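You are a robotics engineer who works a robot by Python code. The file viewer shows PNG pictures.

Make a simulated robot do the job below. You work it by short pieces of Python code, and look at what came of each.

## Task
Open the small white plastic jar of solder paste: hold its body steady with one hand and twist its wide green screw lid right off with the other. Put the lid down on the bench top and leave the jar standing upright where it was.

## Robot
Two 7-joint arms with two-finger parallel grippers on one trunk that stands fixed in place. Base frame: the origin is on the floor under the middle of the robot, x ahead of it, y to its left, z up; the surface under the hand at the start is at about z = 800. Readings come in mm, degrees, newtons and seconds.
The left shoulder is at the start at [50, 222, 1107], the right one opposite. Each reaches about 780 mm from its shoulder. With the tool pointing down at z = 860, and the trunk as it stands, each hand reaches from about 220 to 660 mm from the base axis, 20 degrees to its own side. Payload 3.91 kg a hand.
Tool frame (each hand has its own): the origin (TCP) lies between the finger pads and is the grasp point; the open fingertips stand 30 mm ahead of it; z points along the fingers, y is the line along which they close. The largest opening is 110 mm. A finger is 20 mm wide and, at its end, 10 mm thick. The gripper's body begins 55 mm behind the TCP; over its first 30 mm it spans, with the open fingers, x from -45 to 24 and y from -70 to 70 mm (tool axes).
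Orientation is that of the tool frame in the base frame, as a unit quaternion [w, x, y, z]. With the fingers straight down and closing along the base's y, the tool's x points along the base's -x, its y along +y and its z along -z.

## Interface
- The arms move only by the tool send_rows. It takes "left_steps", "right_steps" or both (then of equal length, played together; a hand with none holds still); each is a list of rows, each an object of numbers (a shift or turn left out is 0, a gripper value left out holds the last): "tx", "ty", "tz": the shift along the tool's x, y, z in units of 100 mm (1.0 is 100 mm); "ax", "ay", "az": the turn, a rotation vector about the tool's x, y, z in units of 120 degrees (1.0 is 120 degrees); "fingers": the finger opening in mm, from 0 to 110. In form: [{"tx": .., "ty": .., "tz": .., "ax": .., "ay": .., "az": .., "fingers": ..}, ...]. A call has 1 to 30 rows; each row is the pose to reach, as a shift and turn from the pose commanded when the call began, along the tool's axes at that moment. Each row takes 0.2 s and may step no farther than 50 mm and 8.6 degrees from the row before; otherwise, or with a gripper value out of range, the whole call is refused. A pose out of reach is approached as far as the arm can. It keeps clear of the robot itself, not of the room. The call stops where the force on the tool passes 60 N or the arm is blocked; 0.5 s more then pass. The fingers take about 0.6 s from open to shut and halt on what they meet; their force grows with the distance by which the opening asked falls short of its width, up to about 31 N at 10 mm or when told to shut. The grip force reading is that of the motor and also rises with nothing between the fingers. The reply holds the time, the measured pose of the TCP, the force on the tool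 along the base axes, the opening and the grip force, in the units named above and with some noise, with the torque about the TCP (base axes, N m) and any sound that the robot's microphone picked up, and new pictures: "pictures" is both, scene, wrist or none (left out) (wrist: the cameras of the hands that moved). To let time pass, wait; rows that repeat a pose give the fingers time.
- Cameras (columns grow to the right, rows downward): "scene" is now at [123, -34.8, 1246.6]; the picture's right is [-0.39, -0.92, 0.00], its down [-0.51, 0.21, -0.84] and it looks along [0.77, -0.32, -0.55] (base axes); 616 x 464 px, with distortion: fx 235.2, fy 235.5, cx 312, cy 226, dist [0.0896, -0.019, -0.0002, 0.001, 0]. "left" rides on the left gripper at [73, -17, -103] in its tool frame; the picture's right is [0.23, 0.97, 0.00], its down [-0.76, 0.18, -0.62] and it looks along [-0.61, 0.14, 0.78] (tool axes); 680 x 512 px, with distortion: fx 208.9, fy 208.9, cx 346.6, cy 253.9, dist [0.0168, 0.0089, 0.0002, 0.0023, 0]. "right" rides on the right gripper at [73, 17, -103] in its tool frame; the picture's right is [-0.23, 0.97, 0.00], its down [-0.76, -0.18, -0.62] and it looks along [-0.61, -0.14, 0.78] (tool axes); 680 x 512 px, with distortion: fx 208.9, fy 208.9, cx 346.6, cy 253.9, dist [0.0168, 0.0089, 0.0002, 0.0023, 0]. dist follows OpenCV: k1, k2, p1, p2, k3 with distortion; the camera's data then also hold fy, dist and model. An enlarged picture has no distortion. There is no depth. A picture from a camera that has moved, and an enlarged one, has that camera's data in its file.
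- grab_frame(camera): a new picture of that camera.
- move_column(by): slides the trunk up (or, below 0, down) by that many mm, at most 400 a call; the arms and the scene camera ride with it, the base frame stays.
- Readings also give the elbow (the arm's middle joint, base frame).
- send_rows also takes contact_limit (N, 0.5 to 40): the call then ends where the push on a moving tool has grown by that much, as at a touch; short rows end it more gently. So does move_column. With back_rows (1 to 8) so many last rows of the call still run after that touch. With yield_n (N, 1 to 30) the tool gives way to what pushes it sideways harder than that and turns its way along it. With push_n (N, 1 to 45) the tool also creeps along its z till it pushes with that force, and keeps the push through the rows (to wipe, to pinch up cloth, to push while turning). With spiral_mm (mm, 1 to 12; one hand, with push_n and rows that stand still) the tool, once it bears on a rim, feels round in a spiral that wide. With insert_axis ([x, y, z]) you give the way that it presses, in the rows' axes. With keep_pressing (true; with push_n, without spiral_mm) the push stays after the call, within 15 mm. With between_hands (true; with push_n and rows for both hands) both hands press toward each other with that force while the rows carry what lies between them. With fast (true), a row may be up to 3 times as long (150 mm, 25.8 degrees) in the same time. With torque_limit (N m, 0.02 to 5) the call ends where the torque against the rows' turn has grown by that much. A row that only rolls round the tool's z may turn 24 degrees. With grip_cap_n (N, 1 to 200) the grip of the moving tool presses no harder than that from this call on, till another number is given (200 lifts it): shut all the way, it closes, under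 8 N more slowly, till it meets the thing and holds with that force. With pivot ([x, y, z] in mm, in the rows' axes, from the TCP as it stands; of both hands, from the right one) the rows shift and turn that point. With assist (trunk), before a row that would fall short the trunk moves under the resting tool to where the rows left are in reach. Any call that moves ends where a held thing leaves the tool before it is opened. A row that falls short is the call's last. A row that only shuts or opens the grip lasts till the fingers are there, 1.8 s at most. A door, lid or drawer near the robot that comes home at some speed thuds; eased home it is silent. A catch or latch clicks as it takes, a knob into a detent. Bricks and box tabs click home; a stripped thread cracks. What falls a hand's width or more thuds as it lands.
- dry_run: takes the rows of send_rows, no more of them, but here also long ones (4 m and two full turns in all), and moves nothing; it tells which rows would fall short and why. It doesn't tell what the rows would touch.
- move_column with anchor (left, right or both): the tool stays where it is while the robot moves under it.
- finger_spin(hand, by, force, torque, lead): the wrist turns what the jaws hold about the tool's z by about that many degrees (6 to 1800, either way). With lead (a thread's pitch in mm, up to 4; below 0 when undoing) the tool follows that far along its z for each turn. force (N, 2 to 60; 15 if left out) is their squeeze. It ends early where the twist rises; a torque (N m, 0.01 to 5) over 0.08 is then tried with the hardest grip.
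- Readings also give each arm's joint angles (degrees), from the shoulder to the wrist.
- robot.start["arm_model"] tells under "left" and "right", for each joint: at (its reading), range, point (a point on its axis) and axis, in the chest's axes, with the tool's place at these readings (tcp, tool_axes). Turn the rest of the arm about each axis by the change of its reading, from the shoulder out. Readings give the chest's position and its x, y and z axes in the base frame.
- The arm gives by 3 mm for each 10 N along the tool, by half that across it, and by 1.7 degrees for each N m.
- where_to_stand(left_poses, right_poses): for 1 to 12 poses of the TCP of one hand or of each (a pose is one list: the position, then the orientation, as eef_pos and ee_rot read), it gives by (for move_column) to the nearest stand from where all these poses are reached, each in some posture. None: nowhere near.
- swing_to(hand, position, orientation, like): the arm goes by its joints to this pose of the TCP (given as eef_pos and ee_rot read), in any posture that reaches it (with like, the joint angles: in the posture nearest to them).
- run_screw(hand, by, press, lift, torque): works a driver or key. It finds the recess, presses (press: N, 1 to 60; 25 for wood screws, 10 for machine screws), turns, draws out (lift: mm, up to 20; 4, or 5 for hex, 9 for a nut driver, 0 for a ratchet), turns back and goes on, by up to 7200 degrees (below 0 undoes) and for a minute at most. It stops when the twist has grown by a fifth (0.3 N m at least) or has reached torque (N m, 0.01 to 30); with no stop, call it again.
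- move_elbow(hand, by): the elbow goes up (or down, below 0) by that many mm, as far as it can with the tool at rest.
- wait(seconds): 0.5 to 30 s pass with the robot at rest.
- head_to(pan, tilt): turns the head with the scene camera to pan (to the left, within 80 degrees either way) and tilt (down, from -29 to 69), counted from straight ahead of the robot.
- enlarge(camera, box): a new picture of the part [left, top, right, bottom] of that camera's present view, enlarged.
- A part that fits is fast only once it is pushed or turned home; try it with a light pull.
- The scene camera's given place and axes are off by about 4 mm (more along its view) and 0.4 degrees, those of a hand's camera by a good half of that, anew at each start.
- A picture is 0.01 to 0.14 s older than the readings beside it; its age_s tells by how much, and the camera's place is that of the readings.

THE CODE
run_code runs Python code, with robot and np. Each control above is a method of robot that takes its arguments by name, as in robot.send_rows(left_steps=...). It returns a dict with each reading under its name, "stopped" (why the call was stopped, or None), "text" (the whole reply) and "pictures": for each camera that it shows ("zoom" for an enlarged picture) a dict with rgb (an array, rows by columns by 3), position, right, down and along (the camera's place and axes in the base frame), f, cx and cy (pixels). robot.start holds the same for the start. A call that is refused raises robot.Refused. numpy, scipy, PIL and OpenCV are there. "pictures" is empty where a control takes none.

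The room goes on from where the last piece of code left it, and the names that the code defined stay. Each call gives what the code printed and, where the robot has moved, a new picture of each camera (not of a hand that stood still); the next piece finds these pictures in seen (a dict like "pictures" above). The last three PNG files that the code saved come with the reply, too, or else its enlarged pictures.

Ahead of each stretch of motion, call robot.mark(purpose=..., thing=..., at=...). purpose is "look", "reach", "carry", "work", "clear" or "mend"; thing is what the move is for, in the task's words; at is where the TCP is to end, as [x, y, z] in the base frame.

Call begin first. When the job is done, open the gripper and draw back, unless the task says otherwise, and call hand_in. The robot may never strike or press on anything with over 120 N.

Request:
begin()

```text
The code runs in /workdir/runs/start0.
time_s: 0.0
left_eef_pos: [369.5, 162.1, 1107.7]
left_ee_rot: [-0.001, -0.001, 1.0, 0.0]
left_wrist_force: [-0.1, -0.1, 0.6]
left_moment: [0.01, 0.02, -0.01]
left_finger_gap: 109.9
left_grasp_force: 0.1
left_joint angles: [104.6, 41.6, -69.8, 108.1, 111.3, -114.1, 73.1]
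left_elbow: [278.0, 404.0, 1173.3]
right_eef_pos: [421.6, -172.0, 1139.3]
right_ee_rot: [0.0, 0.0, 1.0, 0.0]
right_wrist_force: [0.1, -0.2, 0.4]
right_moment: [0.02, 0.0, -0.01]
right_finger_gap: 110.3
right_grasp_force: 0.2
right_joint angles: [111.0, 37.4, -76.2, 91.8, -70.7, 115.2, -119.1]
right_elbow: [280.4, -388.3, 1200.6]
trunk travel left (down, up): [-349.0, 133.0]
chest position: [-0.4, 0.8, 1108.1]
chest axes: [[1.0, 0.0, 0.0], [0.0, 1.0, 0.0], [0.0, 0.0, 1.0]]
head pan, tilt: [-22.7, 33.2]
at 0 s; pictures: scene, right, left
```

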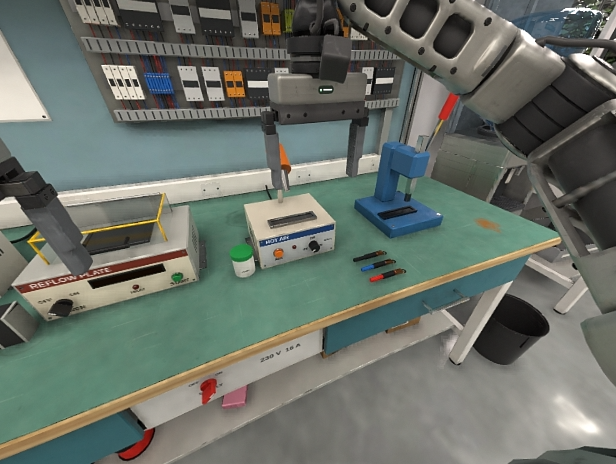

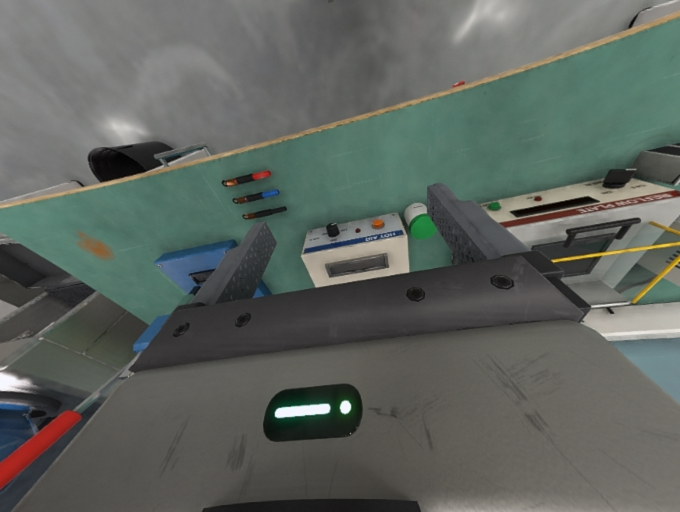

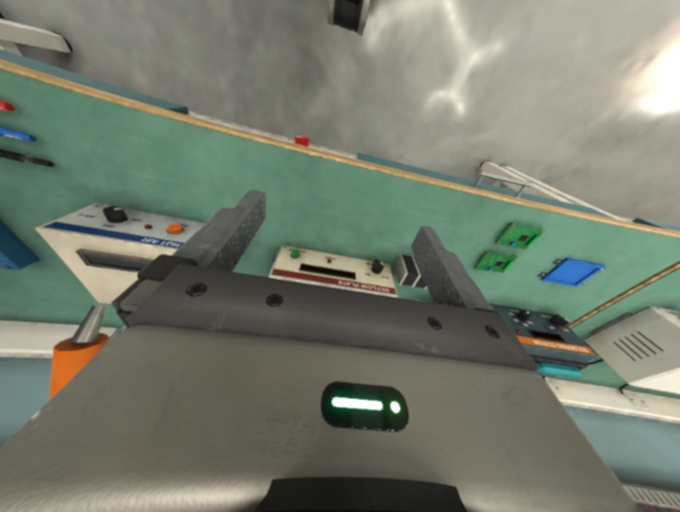

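```python
import numpy as np, cv2
from PIL import Image
print(robot.start.keys())
for k,v in robot.start['pictures'].items():
    print(k,{a:b for a,b in v.items() if a!='rgb'})
print(robot.start['arm_model'])
z1=robot.enlarge(camera='scene',box=[192,222,292,298])
z2=robot.enlarge(camera='right',box=[360,175,480,265])
z3=robot.enlarge(camera='scene',box=[100,130,400,355])
for z in (z1,z2,z3):
    print(z['text']); print({a:b for a,b in z['pictures']['zoom'].items() if a!='rgb'}, z['pictures']['zoom']['rgb'].shape)
```

```text
dict_keys(['stopped', 'text', 'time_s', 'left_eef_pos', 'left_ee_rot', 'left_wrist_force', 'left_moment', 'left_finger_gap', 'left_grasp_force', 'left_joint angles', 'left_elbow', 'right_eef_pos', 'right_ee_rot', 'right_wrist_force', 'right_moment', 'right_finger_gap', 'right_grasp_force', 'right_joint angles', 'right_elbow', 'trunk travel left (down, up)', 'chest position', 'chest axes', 'head pan, tilt', 'pictures', 'arm_model'])
scene {'position': array([ 123. ,  -34.8, 1246.6]), 'right': array([-0.3859, -0.9225,  0.    ]), 'down': array([-0.5054,  0.2114, -0.8366]), 'along': array([ 0.7718, -0.3228, -0.5478]), 'f': 235.2, 'cx': 312.0, 'cy': 226.0, 'fy': 235.5, 'dist': array([ 0.0896, -0.019 , -0.0002,  0.001 ,  0.    ]), 'model': 'radial', 'age_s': 0.023}
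right {'position': array([ 349.3, -153.5, 1243.2]), 'right': array([2.283e-01, 9.735e-01, 2.000e-04]), 'down': array([ 0.7616, -0.1787,  0.6229]), 'along': array([ 0.6065, -0.142 , -0.7823]), 'f': 208.9, 'cx': 346.6, 'cy': 253.9, 'fy': 208.9, 'dist': array([0.0168, 0.0089, 0.0002, 0.0023, 0.    ]), 'model': 'radial', 'age_s': 0.052}
left {'position': array([ 295.6,  144.5, 1209.6]), 'right': array([-0.2292,  0.9733, -0.0016]), 'down': array([0.7608, 0.1802, 0.6235]), 'along': array([ 0.6072,  0.1418, -0.7818]), 'f': 208.9, 'cx': 346.6, 'cy': 253.9, 'fy': 208.9, 'dist': array([0.0168, 0.0089, 0.0002, 0.0023, 0.    ]), 'model': 'radial', 'age_s': 0.034}
{'left': {'at': [104.6, 41.58, -69.81, 108.05, 111.3, -114.06, 73.11], 'range': [[-66.0, 170.0], [-23.0, 147.0], [-147.0, 147.0], [2.0, 144.0], [-164.0, 164.0], [-115.0, 115.0], [-172.0, 172.0]], 'point': [[50.0, 157.8, 0.0], [50.0, 222.2, 0.0], [114.6, 281.5, 16.8], [275.7, 405.7, 66.0], [317.2, 333.5, 110.2], [369.3, 162.5, 190.2], [369.3, 162.5, 135.2]], 'axis': [[0.0, -1.0, 0.0], [-0.2522, 0.0, 0.9677], [-0.7238, -0.6637, -0.1886], [0.4583, -0.2582, -0.8504], [-0.266, 0.8731, -0.4085], [-0.9566, -0.2914, 0.0001], [-0.0001, 0.0008, 1.0]], 'slides': [False, False, False, False, False, False, False], 'tcp': [369.3, 162.4, 0.2], 'tool_axes': [[-1.0, -0.001, -0.0001], [-0.001, 1.0, -0.0008], [0.0001, -0.0008, -1.0]]}, 'right': {'at': [111.0, 37.4, -76.17, 91.81, -70.73, 115.16, -119.14], 'range': [[-66.0, 170.0], [-23.0, 147.0], [-147.0, 147.0], [2.0, 144.0], [-164.0, 164.0], [-115.0, 115.0], [-172.0, 172.0]], 'point': [[50.0, -157.8, 0.0], [50.0, -222.2, 0.0], [116.2, -276.5, 25.4], [280.0, -387.5, 93.4], [335.8, -326.4, 138.6], [422.2, -171.6, 221.8], [422.2, -171.6, 166.8]], 'axis': [[0.0, -1.0, 0.0], [0.3583, 0.0, -0.9336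], [0.7417, -0.6073, 0.2847], [-0.4834, -0.1899, 0.8545], [0.4413, 0.7902, 0.4253], [-0.8732, 0.4874, 0.0005], [-0.0003, 0.0003, -1.0]], 'slides': [False, False, False, False, False, False, False], 'tcp': [422.2, -171.6, 31.8], 'tool_axes': [[-1.0, 0.0004, 0.0003], [0.0004, 1.0, 0.0003], [-0.0003, 0.0003, -1.0]]}}
6.14 times; it has an f, cx and cy of its own
{'position': array([ 123. ,  -34.8, 1246.6]), 'right': array([-0.3859, -0.9225,  0.    ]), 'down': array([-0.5054,  0.2114, -0.8366]), 'along': array([ 0.7718, -0.3228, -0.5478]), 'f': 1444.1, 'cx': 730.2, 'cy': 24.3, 'age_s': 0.023} (462, 616, 3)
5.72 times; it has an f, cx and cy of its own
{'position': array([ 349.3, -153.5, 1243.2]), 'right': array([2.283e-01, 9.735e-01, 2.000e-04]), 'down': array([ 0.7616, -0.1787,  0.6229]), 'along': array([ 0.6065, -0.142 , -0.7823]), 'f': 1194.8, 'cx': -75.0, 'cy': 449.8, 'age_s': 0.052} (513, 680, 3)
2.11 times; it has an f, cx and cy of its own
{'position': array([ 123. ,  -34.8, 1246.6]), 'right': array([-0.3859, -0.9225,  0.    ]), 'down': array([-0.5054,  0.2114, -0.8366]), 'along': array([ 0.7718, -0.3228, -0.5478]), 'f': 495.4, 'cx': 428.4, 'cy': 197.9, 'age_s': 0.023} (462, 616, 3)
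at 0 s; pictures: 002_zoom.png, 003_zoom.png, 004_zoom.png
```

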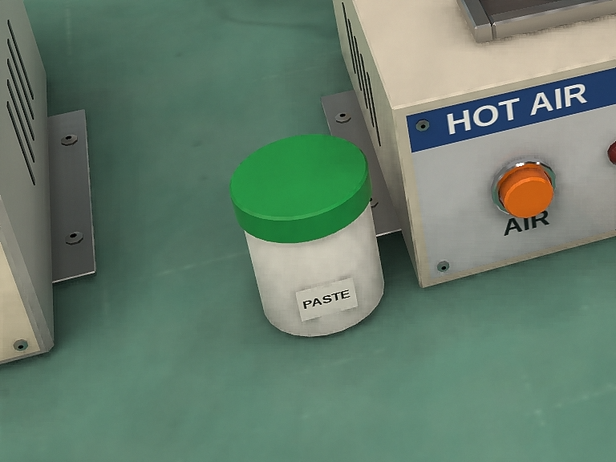

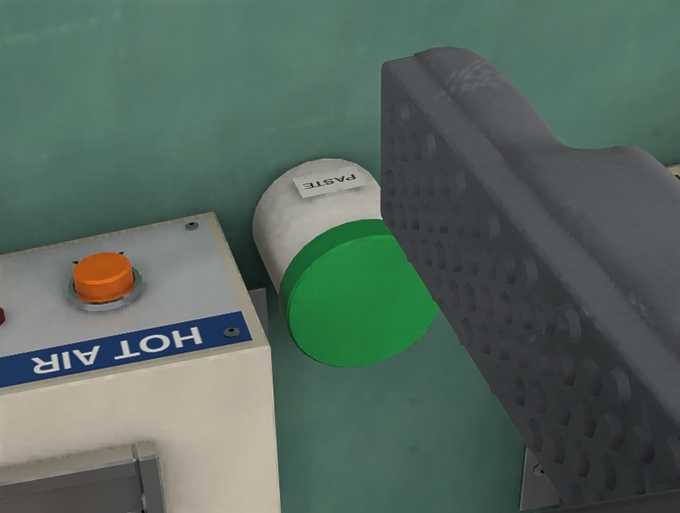

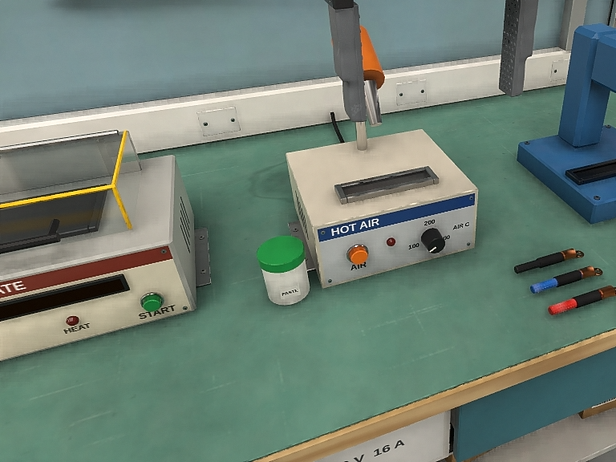

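```python
from scipy.spatial.transform import Rotation as Rot
from scipy.optimize import least_squares
def ray(c,u,v):
    fx=c['f']; fy=c.get('fy',fx)
    if 'dist' in c:
        K=np.array([[fx,0,c['cx']],[0,fy,c['cy']],[0,0,1.]])
        x,y=cv2.undistortPoints(np.array([[[u,v]]],float),K,np.array(c['dist'],float))[0,0]
    else: x,y=(u-c['cx'])/fx,(v-c['cy'])/fy
    d=x*c['right']+y*c['down']+c['along']
    return np.array(c['position'],float),d/np.linalg.norm(d)
def onz(c,u,v,z):
    o,d=ray(c,u,v); return o+d*(z-o[2])/d[2]
def proj(c,P):
    P=np.atleast_2d(P)-c['position']
    x=P@c['right']/(P@c['along']); y=P@c['down']/(P@c['along'])
    if 'dist' in c:
        k1,k2,p1,p2,k3=c['dist']; r2=x*x+y*y; k=1+k1*r2+k2*r2**2+k3*r2**3
        x,y=x*k+2*p1*x*y+p2*(r2+2*x*x), y*k+p1*(r2+2*y*y)+2*p2*x*y
    return np.stack([c['cx']+c['f']*x,c['cy']+c.get('fy',c['f'])*y],1)
def tri(*rays):
    A=np.zeros((3,3));b=np.zeros(3)
    for o,d in rays:
        M=np.eye(3)-np.outer(d,d);A+=M;b+=M@o
    p=np.linalg.solve(A,b)
    return p,[np.linalg.norm(np.cross(p-o,d)) for o,d in rays]
np.set_printoptions(precision=2,suppress=True)
Z1,Z2,Z3=[z['pictures']['zoom'] for z in (z1,z2,z3)]
for n,a,b in [('screw bl',(443,267),(192,226)),('screw tl',(422,126),(231,332)),('corner bottom',(422,288),(214,212)),('corner top',(393,108),(270,347)),('lid',(299,177),(363,301)),('btn',(528,192),(102,270))]:
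    print(n,tri(ray(Z1,*a),ray(Z2,*b)))
for n,a in [('reflow fr bottom',(51,350)),('reflow flange',(95,273)),('flange2',(85,110)),('hot bottom',(422,288)),('jar front',(322,336)),('hot flange back',(321,97))]:
    print(n,onz(Z1,*a,800))
for n,a in [('edge',(300,428)),('edge',(600,329)),('hotR',(474,247)),('reflowL',(0,360)),('pen',(515,269)),('pen',(550,310))]:
    print(n,onz(Z3,*a,800))
Image.fromarray(Z1['rgb'][110:360,200:430]).resize((920,1000),Image.BICUBIC).save('a.png')
Image.fromarray(Z2['rgb'][140:390,230:460]).resize((920,1000),Image.BICUBIC).save('b.png')
```

```text
screw bl (array([ 591.66, -100.51,  822.47]), [np.float64(2.23484016329931), np.float64(2.2348401632992227)])
screw tl (array([ 593.01, -100.37,  896.74]), [np.float64(2.08801907441672), np.float64(2.088019074416749)])
corner bottom (array([592.65, -90.45, 813.19]), [np.float64(2.065857209117283), np.float64(2.065857209117367)])
corner top (array([593.86, -90.06, 908.11]), [np.float64(1.7220264315246046), np.float64(1.722026431524547)])
lid (array([603.69, -50.87, 878.03]), [np.float64(2.1019894804352566), np.float64(2.101989480435255)])
btn (array([ 581.1 , -138.38,  859.69]), [np.float64(2.7440827477734073), np.float64(2.7440827477733882)])
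reflow fr bottom [631.95  61.47 800.  ]
reflow flange [674.57  42.26 800.  ]
flange2 [806.39  41.37 800.  ]
hot bottom [608.68 -90.46 800.  ]
jar front [596.22 -44.86 800.  ]
hot flange back [770.82 -73.23 800.  ]
edge [426.85 -27.89 800.  ]
edge [ 415.85 -375.27  800.  ]
hotR [ 608.88 -308.66  800.  ]
reflowL [634.07 260.98 800.  ]
pen [ 545.48 -338.2   800.  ]
pen [ 463.94 -338.59  800.  ]
at 0 s; pictures: a.png, b.png
```

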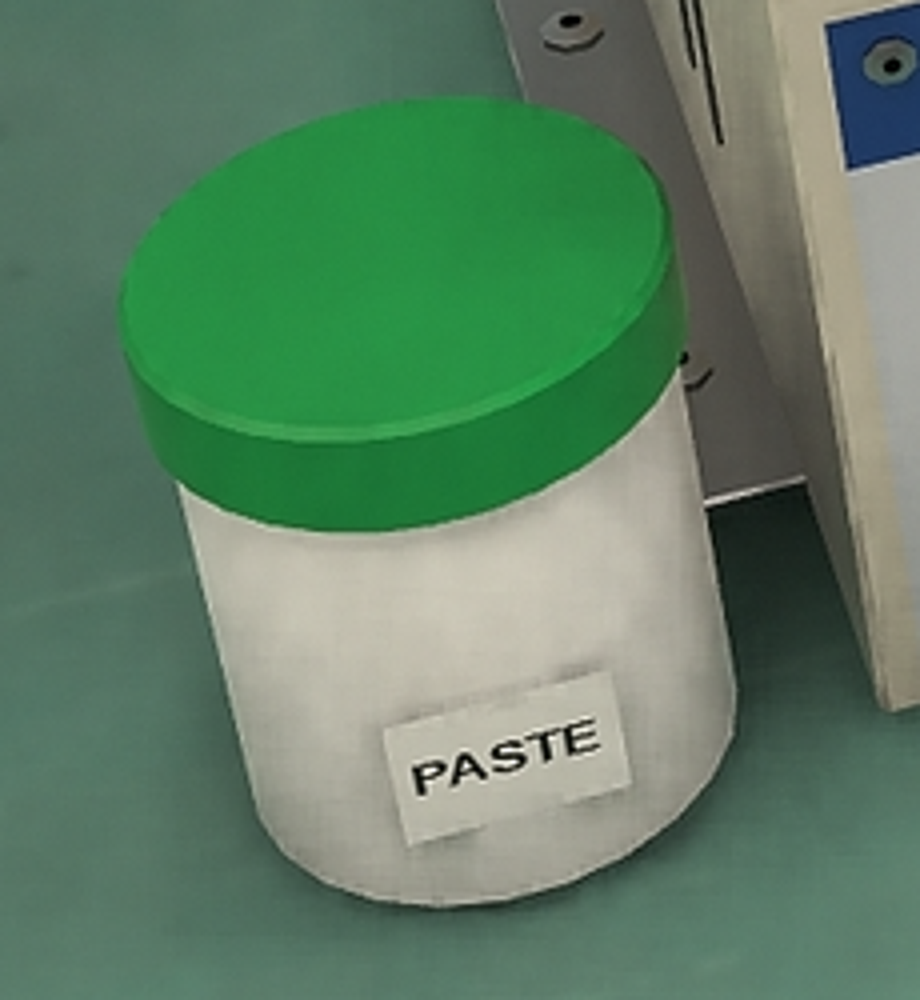

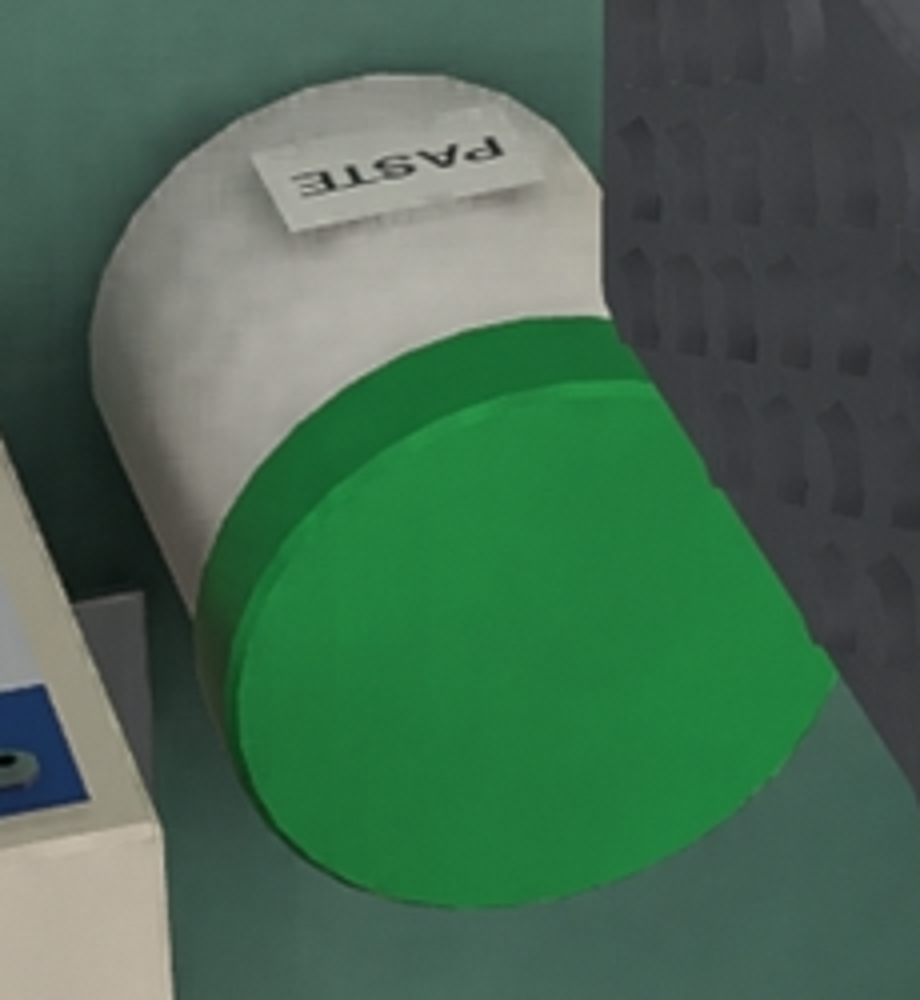

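```python
z4=robot.enlarge(camera='left',box=[20,170,220,320])
z5=robot.enlarge(camera='left',box=[255,205,405,318])
z6=robot.enlarge(camera='right',box=[290,190,440,303])
Z4,Z5,Z6=[z['pictures']['zoom'] for z in (z4,z5,z6)]
```

```text
at 0 s; pictures: 005_zoom.png, 006_zoom.png, 007_zoom.png
```

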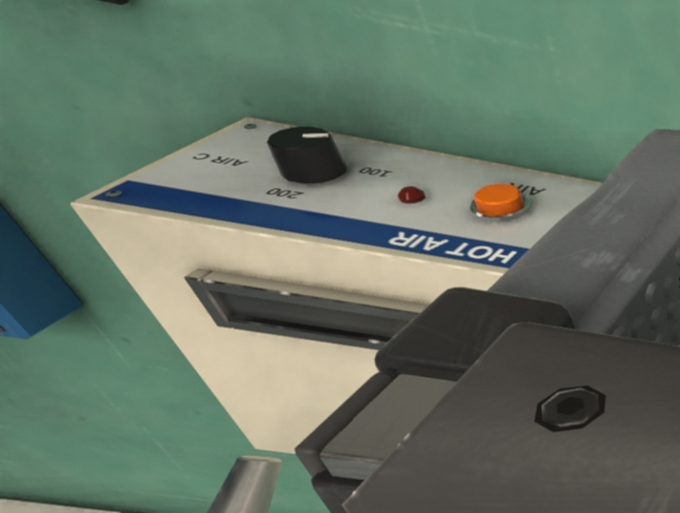

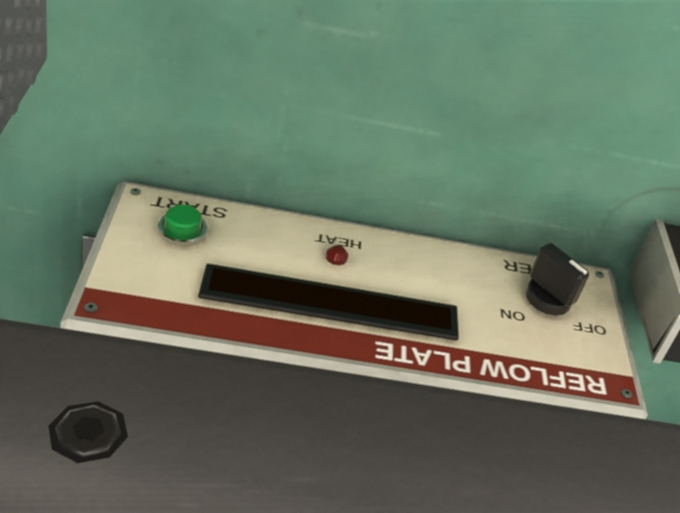

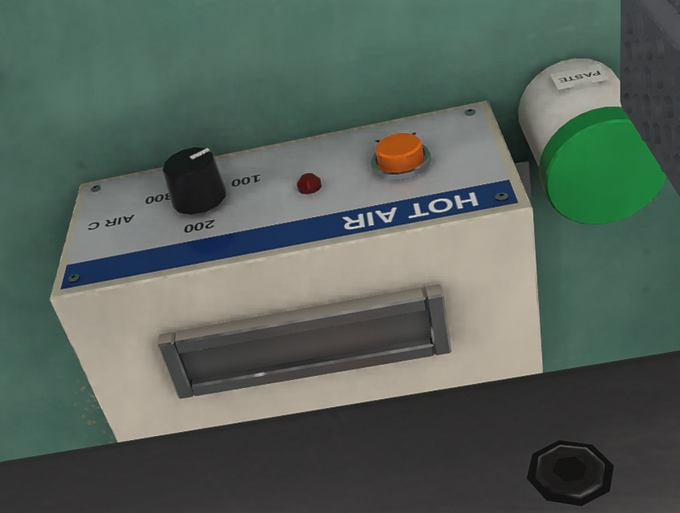

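```python
z7=robot.enlarge(camera='scene',box=[235,190,355,280])
z8=robot.enlarge(camera='scene',box=[80,210,220,315])
z9=robot.enlarge(camera='right',box=[470,150,650,285])
Z7,Z8,Z9=[z['pictures']['zoom'] for z in (z7,z8,z9)]
```

```text
at 0 s; pictures: 008_zoom.png, 009_zoom.png, 010_zoom.png
```

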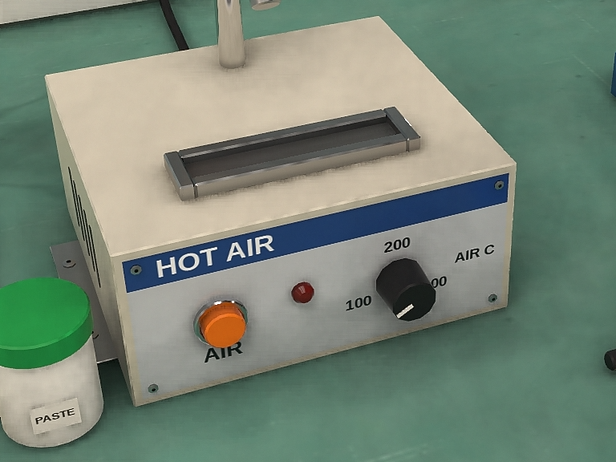

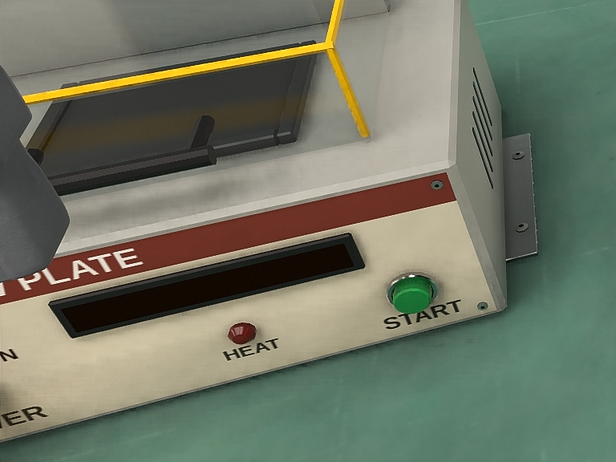

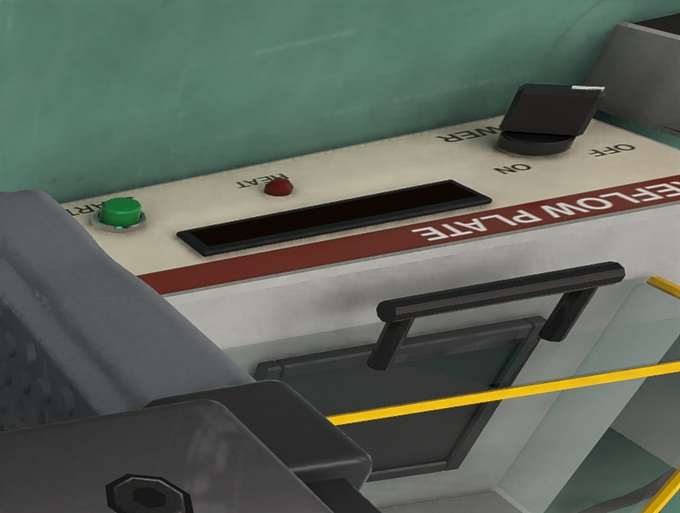

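```python
obs={
'scr_br':[('s',Z7,492,298),('r',Z6,96,188),('l',Z4,250,126)],
'scr_tr':[('s',Z7,499,185),('r',Z6,74,277),('l',Z4,115,193.5)],
'led':[('s',Z7,302.5,292.5),('r',Z6,309,183.5),('l',Z4,411,195)],
'c_tr':[('s',Z7,516,163),('r',Z6,51,297),('l',Z4,72,204)],
'c_br':[('s',Z7,507,305),('r',Z6,81,184),('l',Z4,247,117)],
'scr_bl':[('s',Z1,443,267),('r',Z2,192,226)],
'scr_tl':[('s',Z1,422,126),('r',Z2,231,332)],
'c_bl':[('s',Z1,422,288),('r',Z2,214,212)],
'c_tl':[('s',Z1,393,108),('r',Z2,270,347)],
'heat':[('s',Z8,242,333),('r',Z9,279,187),('l',Z5,337,255)],
'rs_b':[('s',Z8,482.5,306),('l',Z5,135,191)],
'rs_t':[('s',Z8,437,185),('l',Z5,91,307)],
'rc_b':[('s',Z8,505,310),('l',Z5,122,181)],
'disp_br':[('s',Z8,365,266),('r',Z9,176,233),('l',Z5,207,264)],
'disp_tl':[('s',Z8,49,303),('r',Z9,493,201),('l',Z5,459,338)],
'start':[('s',Z8,412,297),('r',Z9,121,206),('l',Z5,182,215)],
'lab_tr':[('s',Z1,200+611/4-.5,110+671/4-.5),('r',Z2,230+290/4-.5,140+232/4-.5)],
'lab_tl':[('s',Z1,200+383/4-.5,110+730/4-.5),('r',Z2,230+544/4-.5,140+179/4-.5)],
'lab_br':[('s',Z1,200+633/4-.5,110+782/4-.5),('r',Z2,230+251/4-.5,140+154/4-.5)],
}
def corr(c,p):
    c=dict(c);R=Rot.from_rotvec(np.radians(p[3:])).as_matrix()
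    c['position']=c['position']+p[:3]
    for k in('right','down','along'):c[k]=R@c[k]
    return c
names=list(obs);idx={'s':0,'r':1,'l':2}
P0=np.array([tri(*[ray(c,u,v) for _,c,u,v in obs[n]])[0] for n in names])
sig=np.array([[3,3,3,.3,.3,.3],[1.8,1.8,1.8,.2,.2,.2],[1.8,1.8,1.8,.2,.2,.2]])
def res(x):
    C=x[:18].reshape(3,6);P=x[18:].reshape(-1,3);r=list((C/sig).ravel())
    for n,p in zip(names,P):
        for k,c,u,v in obs[n]: r+=list((proj(corr(c,C[idx[k]]),p)[0]-[u,v])/1.0)
    return np.array(r)
s=least_squares(res,np.r_[np.zeros(18),P0.ravel()])
C=s.x[:18].reshape(3,6);print(C,np.std(s.fun[18:]))
for n,p,q in zip(names,s.x[18:].reshape(-1,3),P0):print(n,p,q)
A1=corr(Z1,C[0]);A2=corr(Z2,C[1])
f1=lambda L:np.array(L)/4+[199.6,109.6]; f2=lambda L:np.array(L)/4+[229.6,139.6]
data=[(A1,'top',f1([(120,305),(160,220),(300,122),(450,97),(600,125),(668,215),(600,335),(450,425),(320,442),(180,400)])),
(A1,'low',f1([(180,482),(260,522),(360,533),(500,503),(620,432),(680,365)])),
(A1,'bot',f1([(270,835),(350,892),(450,908),(570,880),(680,815),(735,735)])),
(A2,'top',f2([(640,380),(500,390),(350,472),(250,610),(232,720),(290,845),(400,903),(520,905),(680,848),(800,740)])),
(A2,'low',f2([(600,318),(480,325),(350,385),(250,478),(205,570)])),
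(A2,'bot',f2([(92,330),(135,215),(230,125),(370,74),(500,92),(580,160)]))]
th=np.linspace(0,2*np.pi,1441)
def circ(x,y,z,r):return np.stack([x+r*np.cos(th),y+r*np.sin(th),z+0*th],1)
def res2(p):
    x,y,zt,zl,zb,rl,rb=p;r=[]
    for c,k,pts in data:
        q=proj(c,circ(x,y,*{'top':(zt,rl),'low':(zl,rl),'bot':(zb,rb)}[k]))
        r+=list(np.linalg.norm(q[None]-pts[:,None],axis=2).min(1))
    return r
s2=least_squares(res2,[604,-51,878,862,812,29,27],diff_step=1e-4);print(s2.x,np.std(s2.fun))
```

```text
[[-5.8  -0.13  2.76 -0.09  0.11  0.06]
 [ 1.72  1.61 -1.26 -0.01 -0.04  0.15]
 [ 0.37 -1.56  0.27  0.02 -0.06 -0.23]] 0.37330777557797484
scr_br [ 593.86 -295.06  818.62] [ 595.92 -295.4   817.  ]
scr_tr [ 594.25 -295.32  894.51] [ 596.72 -296.1   892.64]
led [ 592.06 -182.58  857.6 ] [ 594.57 -182.92  855.48]
c_tr [ 596.08 -305.49  904.69] [ 598.56 -306.36  902.89]
c_br [ 595.6  -305.71  808.42] [ 597.46 -305.96  807.05]
scr_bl [593.95 -99.97 818.07] [ 591.66 -100.51  822.47]
scr_tl [594.14 -99.82 894.51] [ 593.01 -100.37  896.74]
c_bl [595.02 -89.78 808.57] [592.65 -90.45 813.19]
c_tl [594.75 -89.4  906.25] [593.86 -90.06 908.11]
heat [609.05 174.16 845.49] [611.01 174.99 844.21]
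rs_b [611.28  68.17 820.89] [614.18  69.27 819.66]
rs_t [611.66  68.43 906.15] [616.33  69.42 903.46]
rc_b [614.98  59.12 810.35] [617.64  60.25 809.41]
disp_br [610.31 112.47 867.4 ] [612.7  113.33 865.66]
disp_tl [609.02 236.07 890.89] [611.08 237.1  889.66]
start [601.48  95.71 846.11] [603.48  96.4  844.72]
lab_tr [580.2  -61.45 837.75] [578.06 -62.39 841.98]
lab_tl [579.81 -38.63 838.21] [577.62 -39.83 842.57]
lab_br [579.59 -61.46 822.74] [577.28 -62.42 827.39]
[605.19 -49.97 876.47 864.48 810.82  27.24  25.22] 0.49807390972665
at 0 s; pictures: none, as the robot has not moved
```

```python
def q2R(q):return Rot.from_quat([q[1],q[2],q[3],q[0]]).as_matrix()
def R2q(R):
    q=Rot.from_matrix(R).as_quat();return [q[3],q[0],q[1],q[2]]
Rz=lambda a:Rot.from_euler('z',a,degrees=True).as_matrix()
DOWN=np.diag([-1.,1,-1])
def side(az,tilt):
    a,t=np.radians([az,tilt]);z=np.array([np.cos(a)*np.cos(t),np.sin(a)*np.cos(t),-np.sin(t)])
    x=np.array([np.cos(a)*np.sin(t),np.sin(a)*np.sin(t),np.cos(t)]);return np.stack([x,np.cross(z,x),z],1)
def row(p0,R0,p,R,f=None):
    t=R0.T@(np.array(p)-p0)/100;a=np.degrees(Rot.from_matrix(R0.T@R).as_rotvec())/120
    d=dict(zip(['tx','ty','tz','ax','ay','az'],map(float,[*t,*a])))
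    if f is not None:d['fingers']=float(f)
    return d
S=robot.start
pL,RL=np.array(S['left_eef_pos']),q2R(S['left_ee_rot']);pR,RR=np.array(S['right_eef_pos']),q2R(S['right_ee_rot'])
for p in([605,-50,896],[605,-50,940],[570,-30,896],[540,-20,896]):
    print(p,robot.dry_run(right_steps=[row(pR,RR,p,Rz(60)@DOWN)])['text'])
for az,t in[(-40,22),(-35,22),(-45,25)]:
    R=side(az,t);p=np.array([605,-50,836])-20*R[:,2]
    print(az,t,robot.dry_run(left_steps=[row(pL,RL,p,R)])['text'])
za=robot.enlarge(camera='scene',box=[200,0,440,180])
zb=robot.enlarge(camera='scene',box=[0,130,190,275])
ZA=za['pictures']['zoom'];ZB=zb['pictures']['zoom']
```

```text
[605, -50, 896] right hand would fall short: row 1 (row 1: joint 7 at its end (1 is at the shoulder); short by 109.0 mm and 20.0 degrees; another posture of the arm reaches the last pose; with assist the robot looks for a place from which the rows are in reach)
[605, -50, 940] right hand would fall short: row 1 (row 1: joint 7 at its end (1 is at the shoulder); short by 101.0 mm and 20.0 degrees; another posture of the arm reaches the last pose; with assist the robot looks for a place from which the rows are in reach)
[570, -30, 896] right hand would fall short: row 1 (row 1: joint 7 at its end (1 is at the shoulder); short by 83.0 mm and 16.0 degrees; another posture of the arm reaches the last pose; with assist the robot looks for a place from which the rows are in reach)
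[540, -20, 896] right hand would fall short: row 1 (row 1: joint 7 at its end (1 is at the shoulder); short by 60.0 mm and 12.0 degrees; another posture of the arm reaches the last pose; with assist the robot looks for a place from which the rows are in reach)
-40 22 every row is in reach
-35 22 every row is in reach
-45 25 every row is in reach
at 0 s; pictures: scene, 018_zoom.png, 019_zoom.png
```

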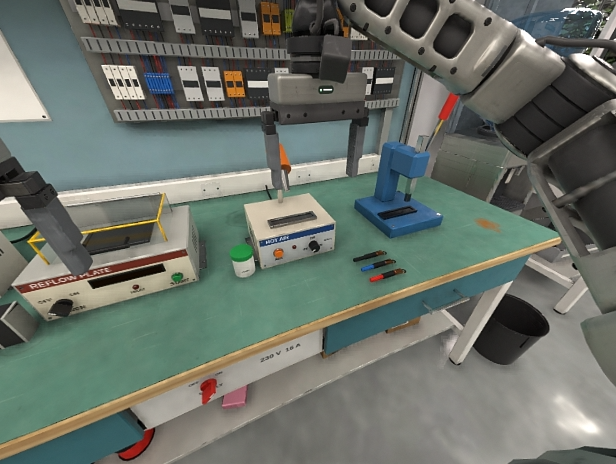

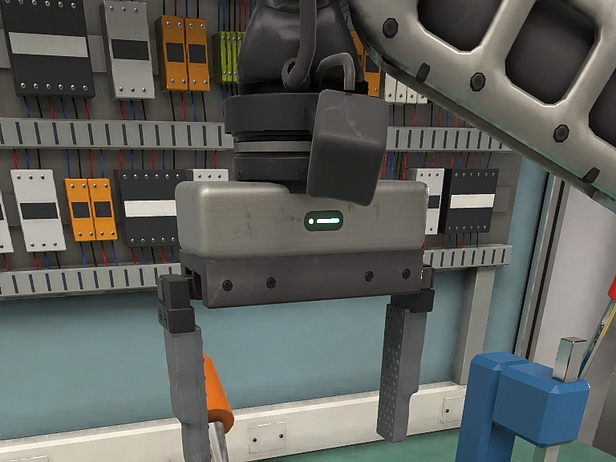

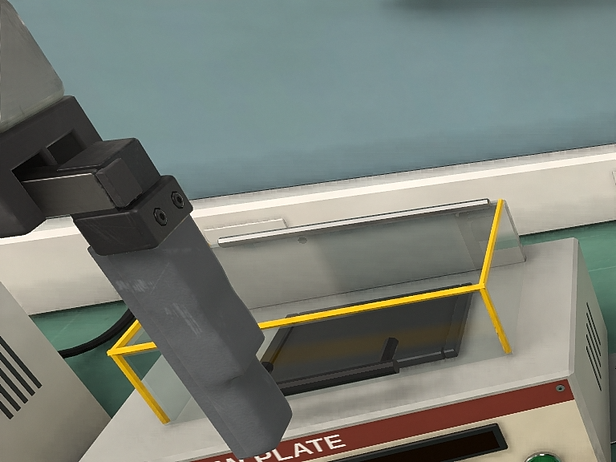

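```python
for p in([605,-50,896],[605,-50,940],[570,-30,896],[540,-20,896]):
  for a in (0,-45,-125,-170):
    print(p,a,robot.dry_run(right_steps=[row(pR,RR,p,Rz(a)@DOWN)])['text'])
AM=S['arm_model']
def fk(h,q,chest=np.array(S['chest position'])):
    m=AM[h];R=np.eye(3);t=np.zeros(3);pts=[]
    for a,p,ax,qq in zip(m['at'],m['point'],m['axis'],q):
        p=np.array(p);pts.append(R@p+t+chest)
        Q=Rot.from_rotvec(np.array(ax)/np.linalg.norm(ax)*np.radians(qq-a)).as_matrix()
        t=t+R@(p-Q@p);R=R@Q
    return R@np.array(m['tcp'])+t+chest,R@np.array(m['tool_axes']).T,np.array(pts)
def ik(h,p,R,q0):
    lo,hi=np.array(AM[h]['range']).T
    f=lambda q:np.r_[fk(h,q)[0]-p,200*Rot.from_matrix(fk(h,q)[1]@R.T).as_rotvec(),.01*(q-q0)]
    s=least_squares(f,np.clip(q0,lo+.1,hi-.1),bounds=(lo,hi));return s.x,np.linalg.norm(s.fun[:6])
qR=np.array(S['right_joint angles']);qL=np.array(S['left_joint angles'])
for p in([605,-50,896],[605,-50,940],[570,-30,896],[540,-20,896]):
    q,e=ik('right',np.array(p),Rz(-90)@DOWN,qR);print(p,q,round(e,1),fk('right',q)[2][3])
for c in([605,-50,836],[540,-20,836]):
  for az,t in[(-40,22),(-30,22)]:
    R=side(az,t);p=np.array(c)-20*R[:,2];q,e=ik('left',p,R,qL);print(c,az,q,round(e,1),fk('left',q)[2][[3,5]].ravel())
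# shape of the right gripper in its tool frame
cA=corr(ZA,C[0])
def tool_pt(u,v,x):
    o,d=ray(cA,u,v);o=RR.T@(o-pR);d=RR.T@d;return o+d*(x-o[0])/d[0]
for n,u,v,x in[('body L',180,190,30),('body R',427,188,30),('bodyRlow',423,248,30),('rail',207,307,22),('rail',420,292,22),('cam',320,92,80),('cam',387,100,80),('cam',309,198,85),('cam',375,205,85),('cam',315,140,100),('cam',385,148,100),('ring',225,100,0),('ring',225,130,0),('tip',392,442,10),('tip',405,440,10),('f',418,390,10),('f',427,315,10),('f',434,290,12)]:print(n,tool_pt(u,v,x))
```

```text
[605, -50, 896] 0 every row is in reach
[605, -50, 896] -45 every row is in reach
[605, -50, 896] -125 every row is in reach
[605, -50, 896] -170 every row is in reach
[605, -50, 940] 0 every row is in reach
[605, -50, 940] -45 every row is in reach
[605, -50, 940] -125 every row is in reach
[605, -50, 940] -170 every row is in reach
[570, -30, 896] 0 every row is in reach
[570, -30, 896] -45 every row is in reach
[570, -30, 896] -125 every row is in reach
[570, -30, 896] -170 every row is in reach
[540, -20, 896] 0 every row is in reach
[540, -20, 896] -45 every row is in reach
[540, -20, 896] -125 every row is in reach
[540, -20, 896] -170 every row is in reach
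[605, -50, 896] [ 88.31  -5.81 -92.8   23.08 -88.24  87.41 -61.11] 0.0 [ 343.46 -171.41 1098.41]
[605, -50, 940] [ 92.66  -5.79 -91.9   23.09 -86.97  91.58 -61.11] 0.0 [ 343.35 -171.46 1121.05]
[570, -30, 896] [ 88.39   2.32 -91.98  45.8  -89.73  87.41 -46.49] 0.0 [ 347.6  -213.45 1098.98]
[540, -20, 896] [ 88.09   6.38 -91.27  58.41 -90.84  87.74 -37.93] 0.0 [ 347.37 -234.57 1097.69]
[605, -50, 836] -40 [ 26.02  -6.3  -21.15  80.24  28.01 -42.16 155.1 ] 0.0 [195.85 183.3  851.19 455.87  75.17 914.69]
[605, -50, 836] -30 [ 20.15 -19.22 -11.86  82.47   8.5  -41.34 156.69] 0.0 [164.41 121.25 852.3  436.4   47.38 914.69]
[540, -20, 836] -40 [ 11.79  -6.44 -16.65  99.33  25.94 -49.99 151.26] 0.0 [128.71 184.05 823.15 390.87 105.17 914.69]
[540, -20, 836] -30 [  5.73 -20.47 -10.91 101.19   9.86 -47.86 149.6 ] 0.0 [ 96.9  115.52 833.91 371.4   77.38 914.69]
body L [  30.     68.04 -101.27]
body R [  30.    -44.04 -100.92]
bodyRlow [ 30.   -45.35 -77.07]
rail [ 22.    58.13 -57.  ]
rail [ 22.   -51.7  -56.52]
cam [  80.     32.75 -128.93]
cam [  80.      8.22 -127.6 ]
cam [  85.     38.19 -100.32]
cam [ 85.    12.89 -97.88]
cam [ 100.     43.32 -115.83]
cam [ 100.     19.19 -114.06]
ring [   0.     38.56 -131.7 ]
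ring [   0.     39.14 -121.61]
tip [ 10.   -51.72  26.64]
tip [ 10.   -60.58  26.73]
f [ 10.   -65.59  -2.41]
f [ 10.   -65.71 -42.56]
f [ 12.   -66.84 -55.07]
at 0 s; pictures: scene
```

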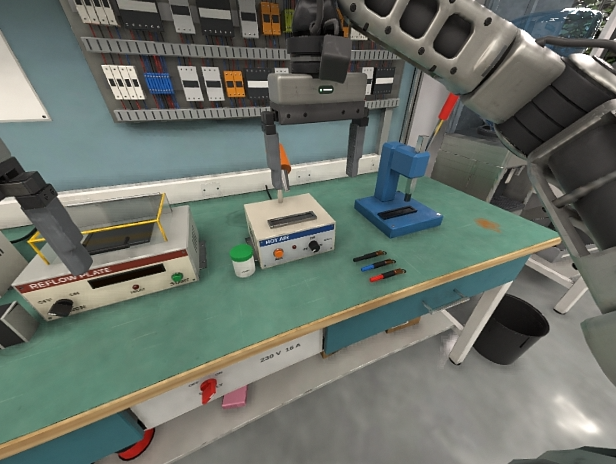

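```python
zc=robot.enlarge(camera='scene',box=[258,25,378,130]);ZC=zc['pictures']['zoom']
zd=robot.enlarge(camera='scene',box=[255,100,375,190]);ZD=zd['pictures']['zoom']
ze=robot.enlarge(camera='right',box=[150,170,550,470]);ZE=ze['pictures']['zoom']
print(ZC['rgb'].shape,ZD['rgb'].shape,ZE['rgb'].shape)
```

```text
(462, 616, 3) (462, 616, 3) (513, 680, 3)
at 0 s; pictures: 038_zoom.png, 039_zoom.png, 040_zoom.png
```

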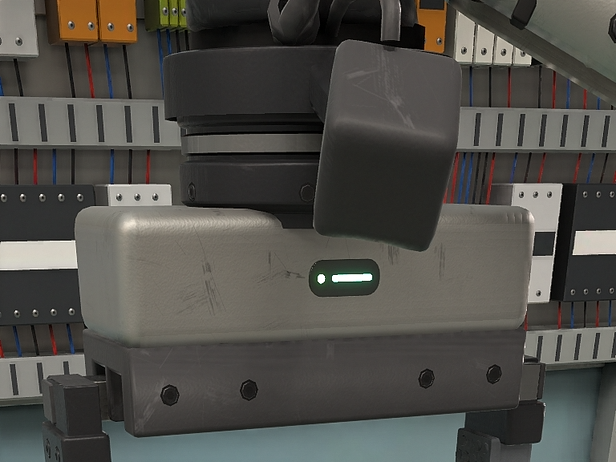

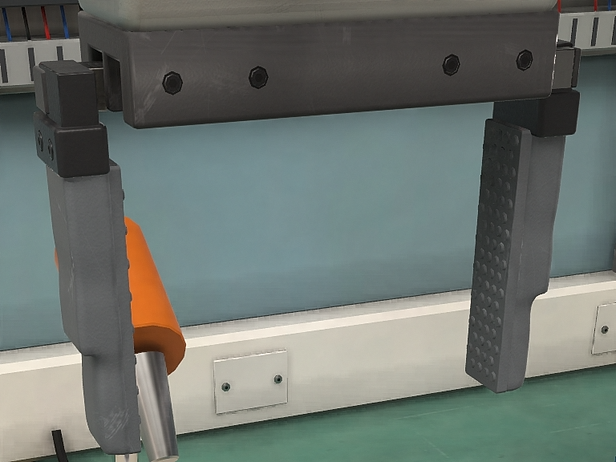

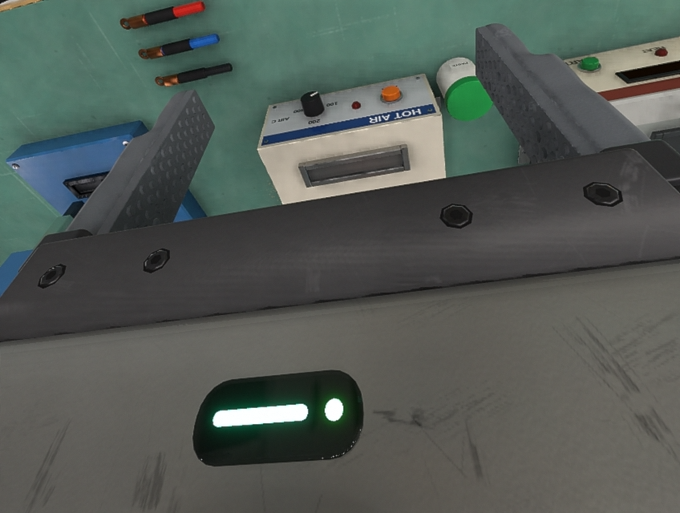

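```python
obs.update({'g1':[('s',ZC,170,394.5),('r',ZE,602,194)],'g2':[('s',ZC,249,390),('r',ZE,456,215)],'g3':[('s',ZC,426.5,378),('r',ZE,156,259.5)],'g4':[('s',ZC,494,373),('r',ZE,52,275)],'g5':[('s',ZC,321,278.5),('r',ZE,334,409.5)],
't1':[('s',ZD,497,392),('r',ZE,194,90)],'t2':[('s',ZD,465,371),('r',ZE,214,126)]})
names=list(obs)
P0=np.array([tri(*[ray(c,u,v) for _,c,u,v in obs[n]])[0] for n in names])
def res3(x):
    P=dict(zip(names,(x[18:].reshape(-1,3)-pR)@RR))
    return np.r_[res(x),(P['g1'][1]+P['g4'][1])/2/.7,(P['t1'][1]+55)/1,(P['t1'][0]+P['t2'][0])/2/.7,(P['t1'][2]-30)/1]
s=least_squares(res3,np.r_[np.zeros(18),P0.ravel()])
C=s.x[:18].reshape(3,6);print(C,np.std(s.fun[18:]))
for n,p in zip(names,s.x[18:].reshape(-1,3)):print(n,p if n[0] not in 'gt' else RR.T@(p-pR))
A1=corr(Z1,C[0]);A2=corr(Z2,C[1]);data=[((A1 if i<3 else A2),k,p) for i,(c,k,p) in enumerate(data)]
s2=least_squares(res2,[604,-51,878,862,812,29,27],diff_step=1e-4);print(s2.x,np.std(s2.fun))
cC=corr(ZC,C[0]);cr=S['pictures']['right']
def hb(p):
    w0,w1,up,dn,fr,bk=p
    return np.array([cr['position']+a*cr['right']+b*cr['down']+c*cr['along'] for a,b,c in[(w1,dn,bk),(w0,dn,bk),(w1,up,bk),(w0,up,bk),(w1,up,fr),(w0,up,fr)]])
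uv=np.array([(337,38),(464,58),(325,125),(459,142),(312,232),(432,254)])
s3=least_squares(lambda p:np.r_[(proj(cC,hb(p))-uv).ravel()/3,(p[0]+p[1])/3,p[4]/2],[-12,12,-12,12,0,-20]);print(s3.x,s3.fun);print((hb(s3.x)-pR)@RR)
```

```text
[[-7.54 -2.45  1.87 -0.06  0.13  0.13]
 [ 3.65 -0.78 -3.25 -0.01 -0.03  0.04]
 [ 0.11 -0.62 -0.02  0.08 -0.05 -0.21]] 0.36086432739778995
scr_br [ 597.69 -299.38  812.61]
scr_tr [ 597.86 -299.5   889.62]
led [ 596.18 -185.83  851.79]
c_tr [ 599.63 -309.72  899.96]
c_br [ 599.44 -310.14  802.29]
scr_bl [ 598.71 -102.31  811.14]
scr_tl [ 598.7  -102.18  888.77]
c_bl [599.87 -91.99 801.42]
c_tl [599.36 -91.65 900.63]
heat [615.63 176.34 837.28]
rs_b [616.83  68.29 813.32]
rs_t [617.27  68.47 900.01]
rc_b [620.54  59.11 802.67]
disp_br [616.44 113.34 860.05]
disp_tl [616.15 239.71 883.02]
start [607.33  96.28 838.52]
lab_tr [584.93 -63.31 830.92]
lab_tl [584.66 -40.16 831.26]
lab_br [584.34 -63.3  815.67]
g1 [ 23.21  46.06 -64.25]
g2 [ 23.24  25.62 -64.15]
g3 [ 23.37 -24.39 -64.28]
g4 [ 23.38 -44.87 -64.35]
g5 [ 24.21   7.04 -87.94]
t1 [  9.32 -55.52  29.2 ]
t2 [ -9.   -54.97  28.87]
[610.36 -51.64 870.03 857.88 803.38  27.59  25.5 ] 0.48518048657094637
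[-12.    11.86 -10.11   9.    -0.05 -23.  ] [-5.49  4.04 -4.82 -1.87  3.53  1.2   3.06 -4.11  1.94  4.17  1.85 -3.42
 -0.05 -0.02]
[[  76.69   31.7  -127.5 ]
 [  82.14    8.47 -127.5 ]
 [  91.24   35.11 -115.6 ]
 [  96.69   11.89 -115.6 ]
 [  77.32   31.85  -97.65]
 [  82.77    8.63  -97.64]]
at 0 s; pictures: none, as the robot has not moved
```

```python
J=np.array([610.4,-51.6]);AZ,TILT,D=-50,19,18
RG=side(AZ,TILT)
cmd={'left':(pL.copy(),RL.copy()),'right':(pR.copy(),RR.copy())}
def prof(n,ramp=.25):
    t=(np.arange(n)+.5)/n;v=np.minimum(1,np.minimum(t,1-t)/ramp);v=np.sin(v*np.pi/2);return np.cumsum(v)/v.sum()
def bez(P,s):
    P=[np.array(p,float) for p in P]
    while len(P)>1:P=[a+(b-a)*s for a,b in zip(P,P[1:])]
    return P[0]
def slerp(A,B,s):return A@Rot.from_rotvec(s*Rot.from_matrix(A.T@B).as_rotvec()).as_matrix()
def rollrow(p0,R0,p,deg,f=None):
    d=row(p0,R0,p,R0,f);d.update(ax=0.,ay=0.,az=float(deg/120));return d
pre=np.r_[J,831]-(D+80)*RG[:,2];hov=np.array([560,-100,975.])
ss=prof(26)
Ls=[row(pL,RL,bez([pL,pre-110*RG[:,2]+[0,0,40],pre],s),slerp(RL,RG,s),110-38*min(1,s*1.3)) for s in ss]
Rs=[rollrow(pR,RR,bez([pR,hov],s),295*s,110-36*min(1,s*1.3)) for s in ss]
print(pre,np.degrees(Rot.from_matrix(RL.T@RG).magnitude())*np.diff(ss).max())
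print(robot.dry_run(left_steps=Ls+[row(pL,RL,pre+80*RG[:,2],RG),row(pL,RL,pre+80*RG[:,2]+[-22,18,0],RG),row(pL,RL,pre+80*RG[:,2]+[-22,18,0],RG)],
  right_steps=Rs+[Rs[-1],rollrow(pR,RR,[588,-34,930],295),rollrow(pR,RR,[588,-34,888],295)])['text'])
```

```text
[550.84  19.38 862.91] 6.556614034769193
every row is in reach
at 0 s; pictures: scene
```

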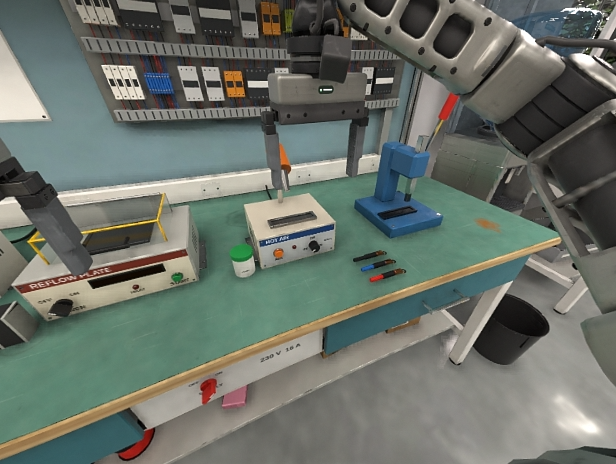

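```python
robot.mark(purpose='reach',thing='jar of solder paste',at=[float(v) for v in pre+80*RG[:,2]])
try:r=robot.send_rows(left_steps=Ls,right_steps=Rs)
except robot.Refused as e:
    print('refused',e);r=robot.send_rows(left_steps=Ls,right_steps=Rs,fast=True)
print(r['text'])
cmd={'left':(pre.copy(),RG.copy()),'right':(hov.copy(),RR@Rz(295))}
```

```text
refused row 4 steps farther than a row can; nothing moved
time_s: 5.9
left_eef_pos: [550.9, 19.6, 862.7]
left_ee_rot: [0.245, 0.737, -0.346, 0.526]
left_wrist_force: [-0.4, -0.8, 1.1]
left_moment: [0.0, 0.0, 0.01]
left_finger_gap: 71.2
left_grasp_force: 0.0
left_joint angles: [40.1, 30.4, -54.7, 93.2, 55.8, -24.5, 172.5]
left_elbow: [230.1, 358.5, 912.5]
right_eef_pos: [560.6, -98.5, 974.7]
right_ee_rot: [-0.001, -0.537, 0.844, 0.0]
right_wrist_force: [-0.1, 0.1, -0.4]
right_moment: [0.01, 0.0, 0.0]
right_finger_gap: 73.0
right_grasp_force: 0.0
right_joint angles: [113.8, 10.0, -126.5, 59.4, -52.8, 77.6, 152.3]
right_elbow: [326.8, -258.2, 1214.4]
left joints allow a turn about the tool's z of: [360.0, -40.0]
right joints allow a turn about the tool's z of: [20.0, -330.0]
trunk travel left (down, up): [-349.0, 133.0]
chest position: [-0.4, 0.8, 1108.0]
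chest axes: [[1.0, 0.0, 0.0], [0.0, 1.0, 0.0], [0.0, 0.0, 1.0]]
head pan, tilt: [-22.7, 33.2]
at 6 s; pictures: scene, right, left
```

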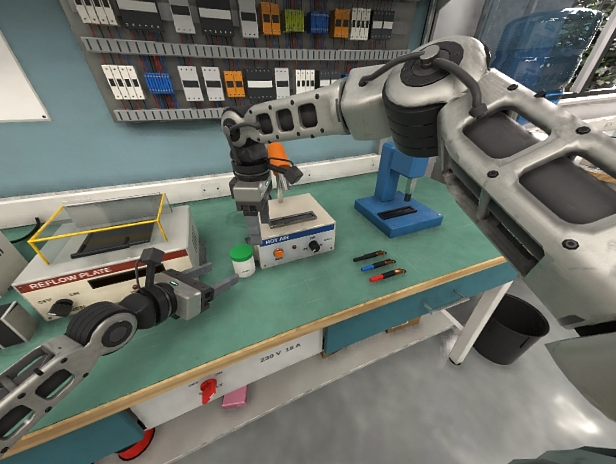

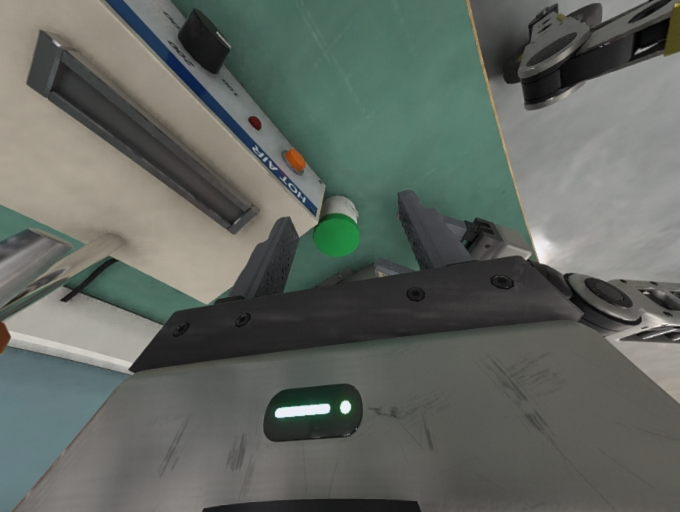

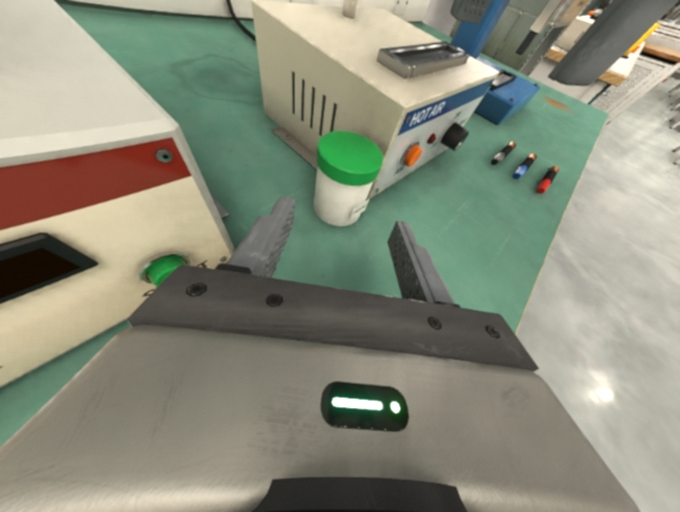

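```python
Y1=robot.enlarge(camera='left',box=[280,95,450,230])['pictures']['zoom']
Y2=robot.enlarge(camera='right',box=[275,170,395,262])['pictures']['zoom']
Y3=robot.enlarge(camera='scene',box=[130,230,270,335])['pictures']['zoom']
seen1=dict(seen)
```

```text
at 6 s; pictures: 046_zoom.png, 047_zoom.png, 048_zoom.png
```

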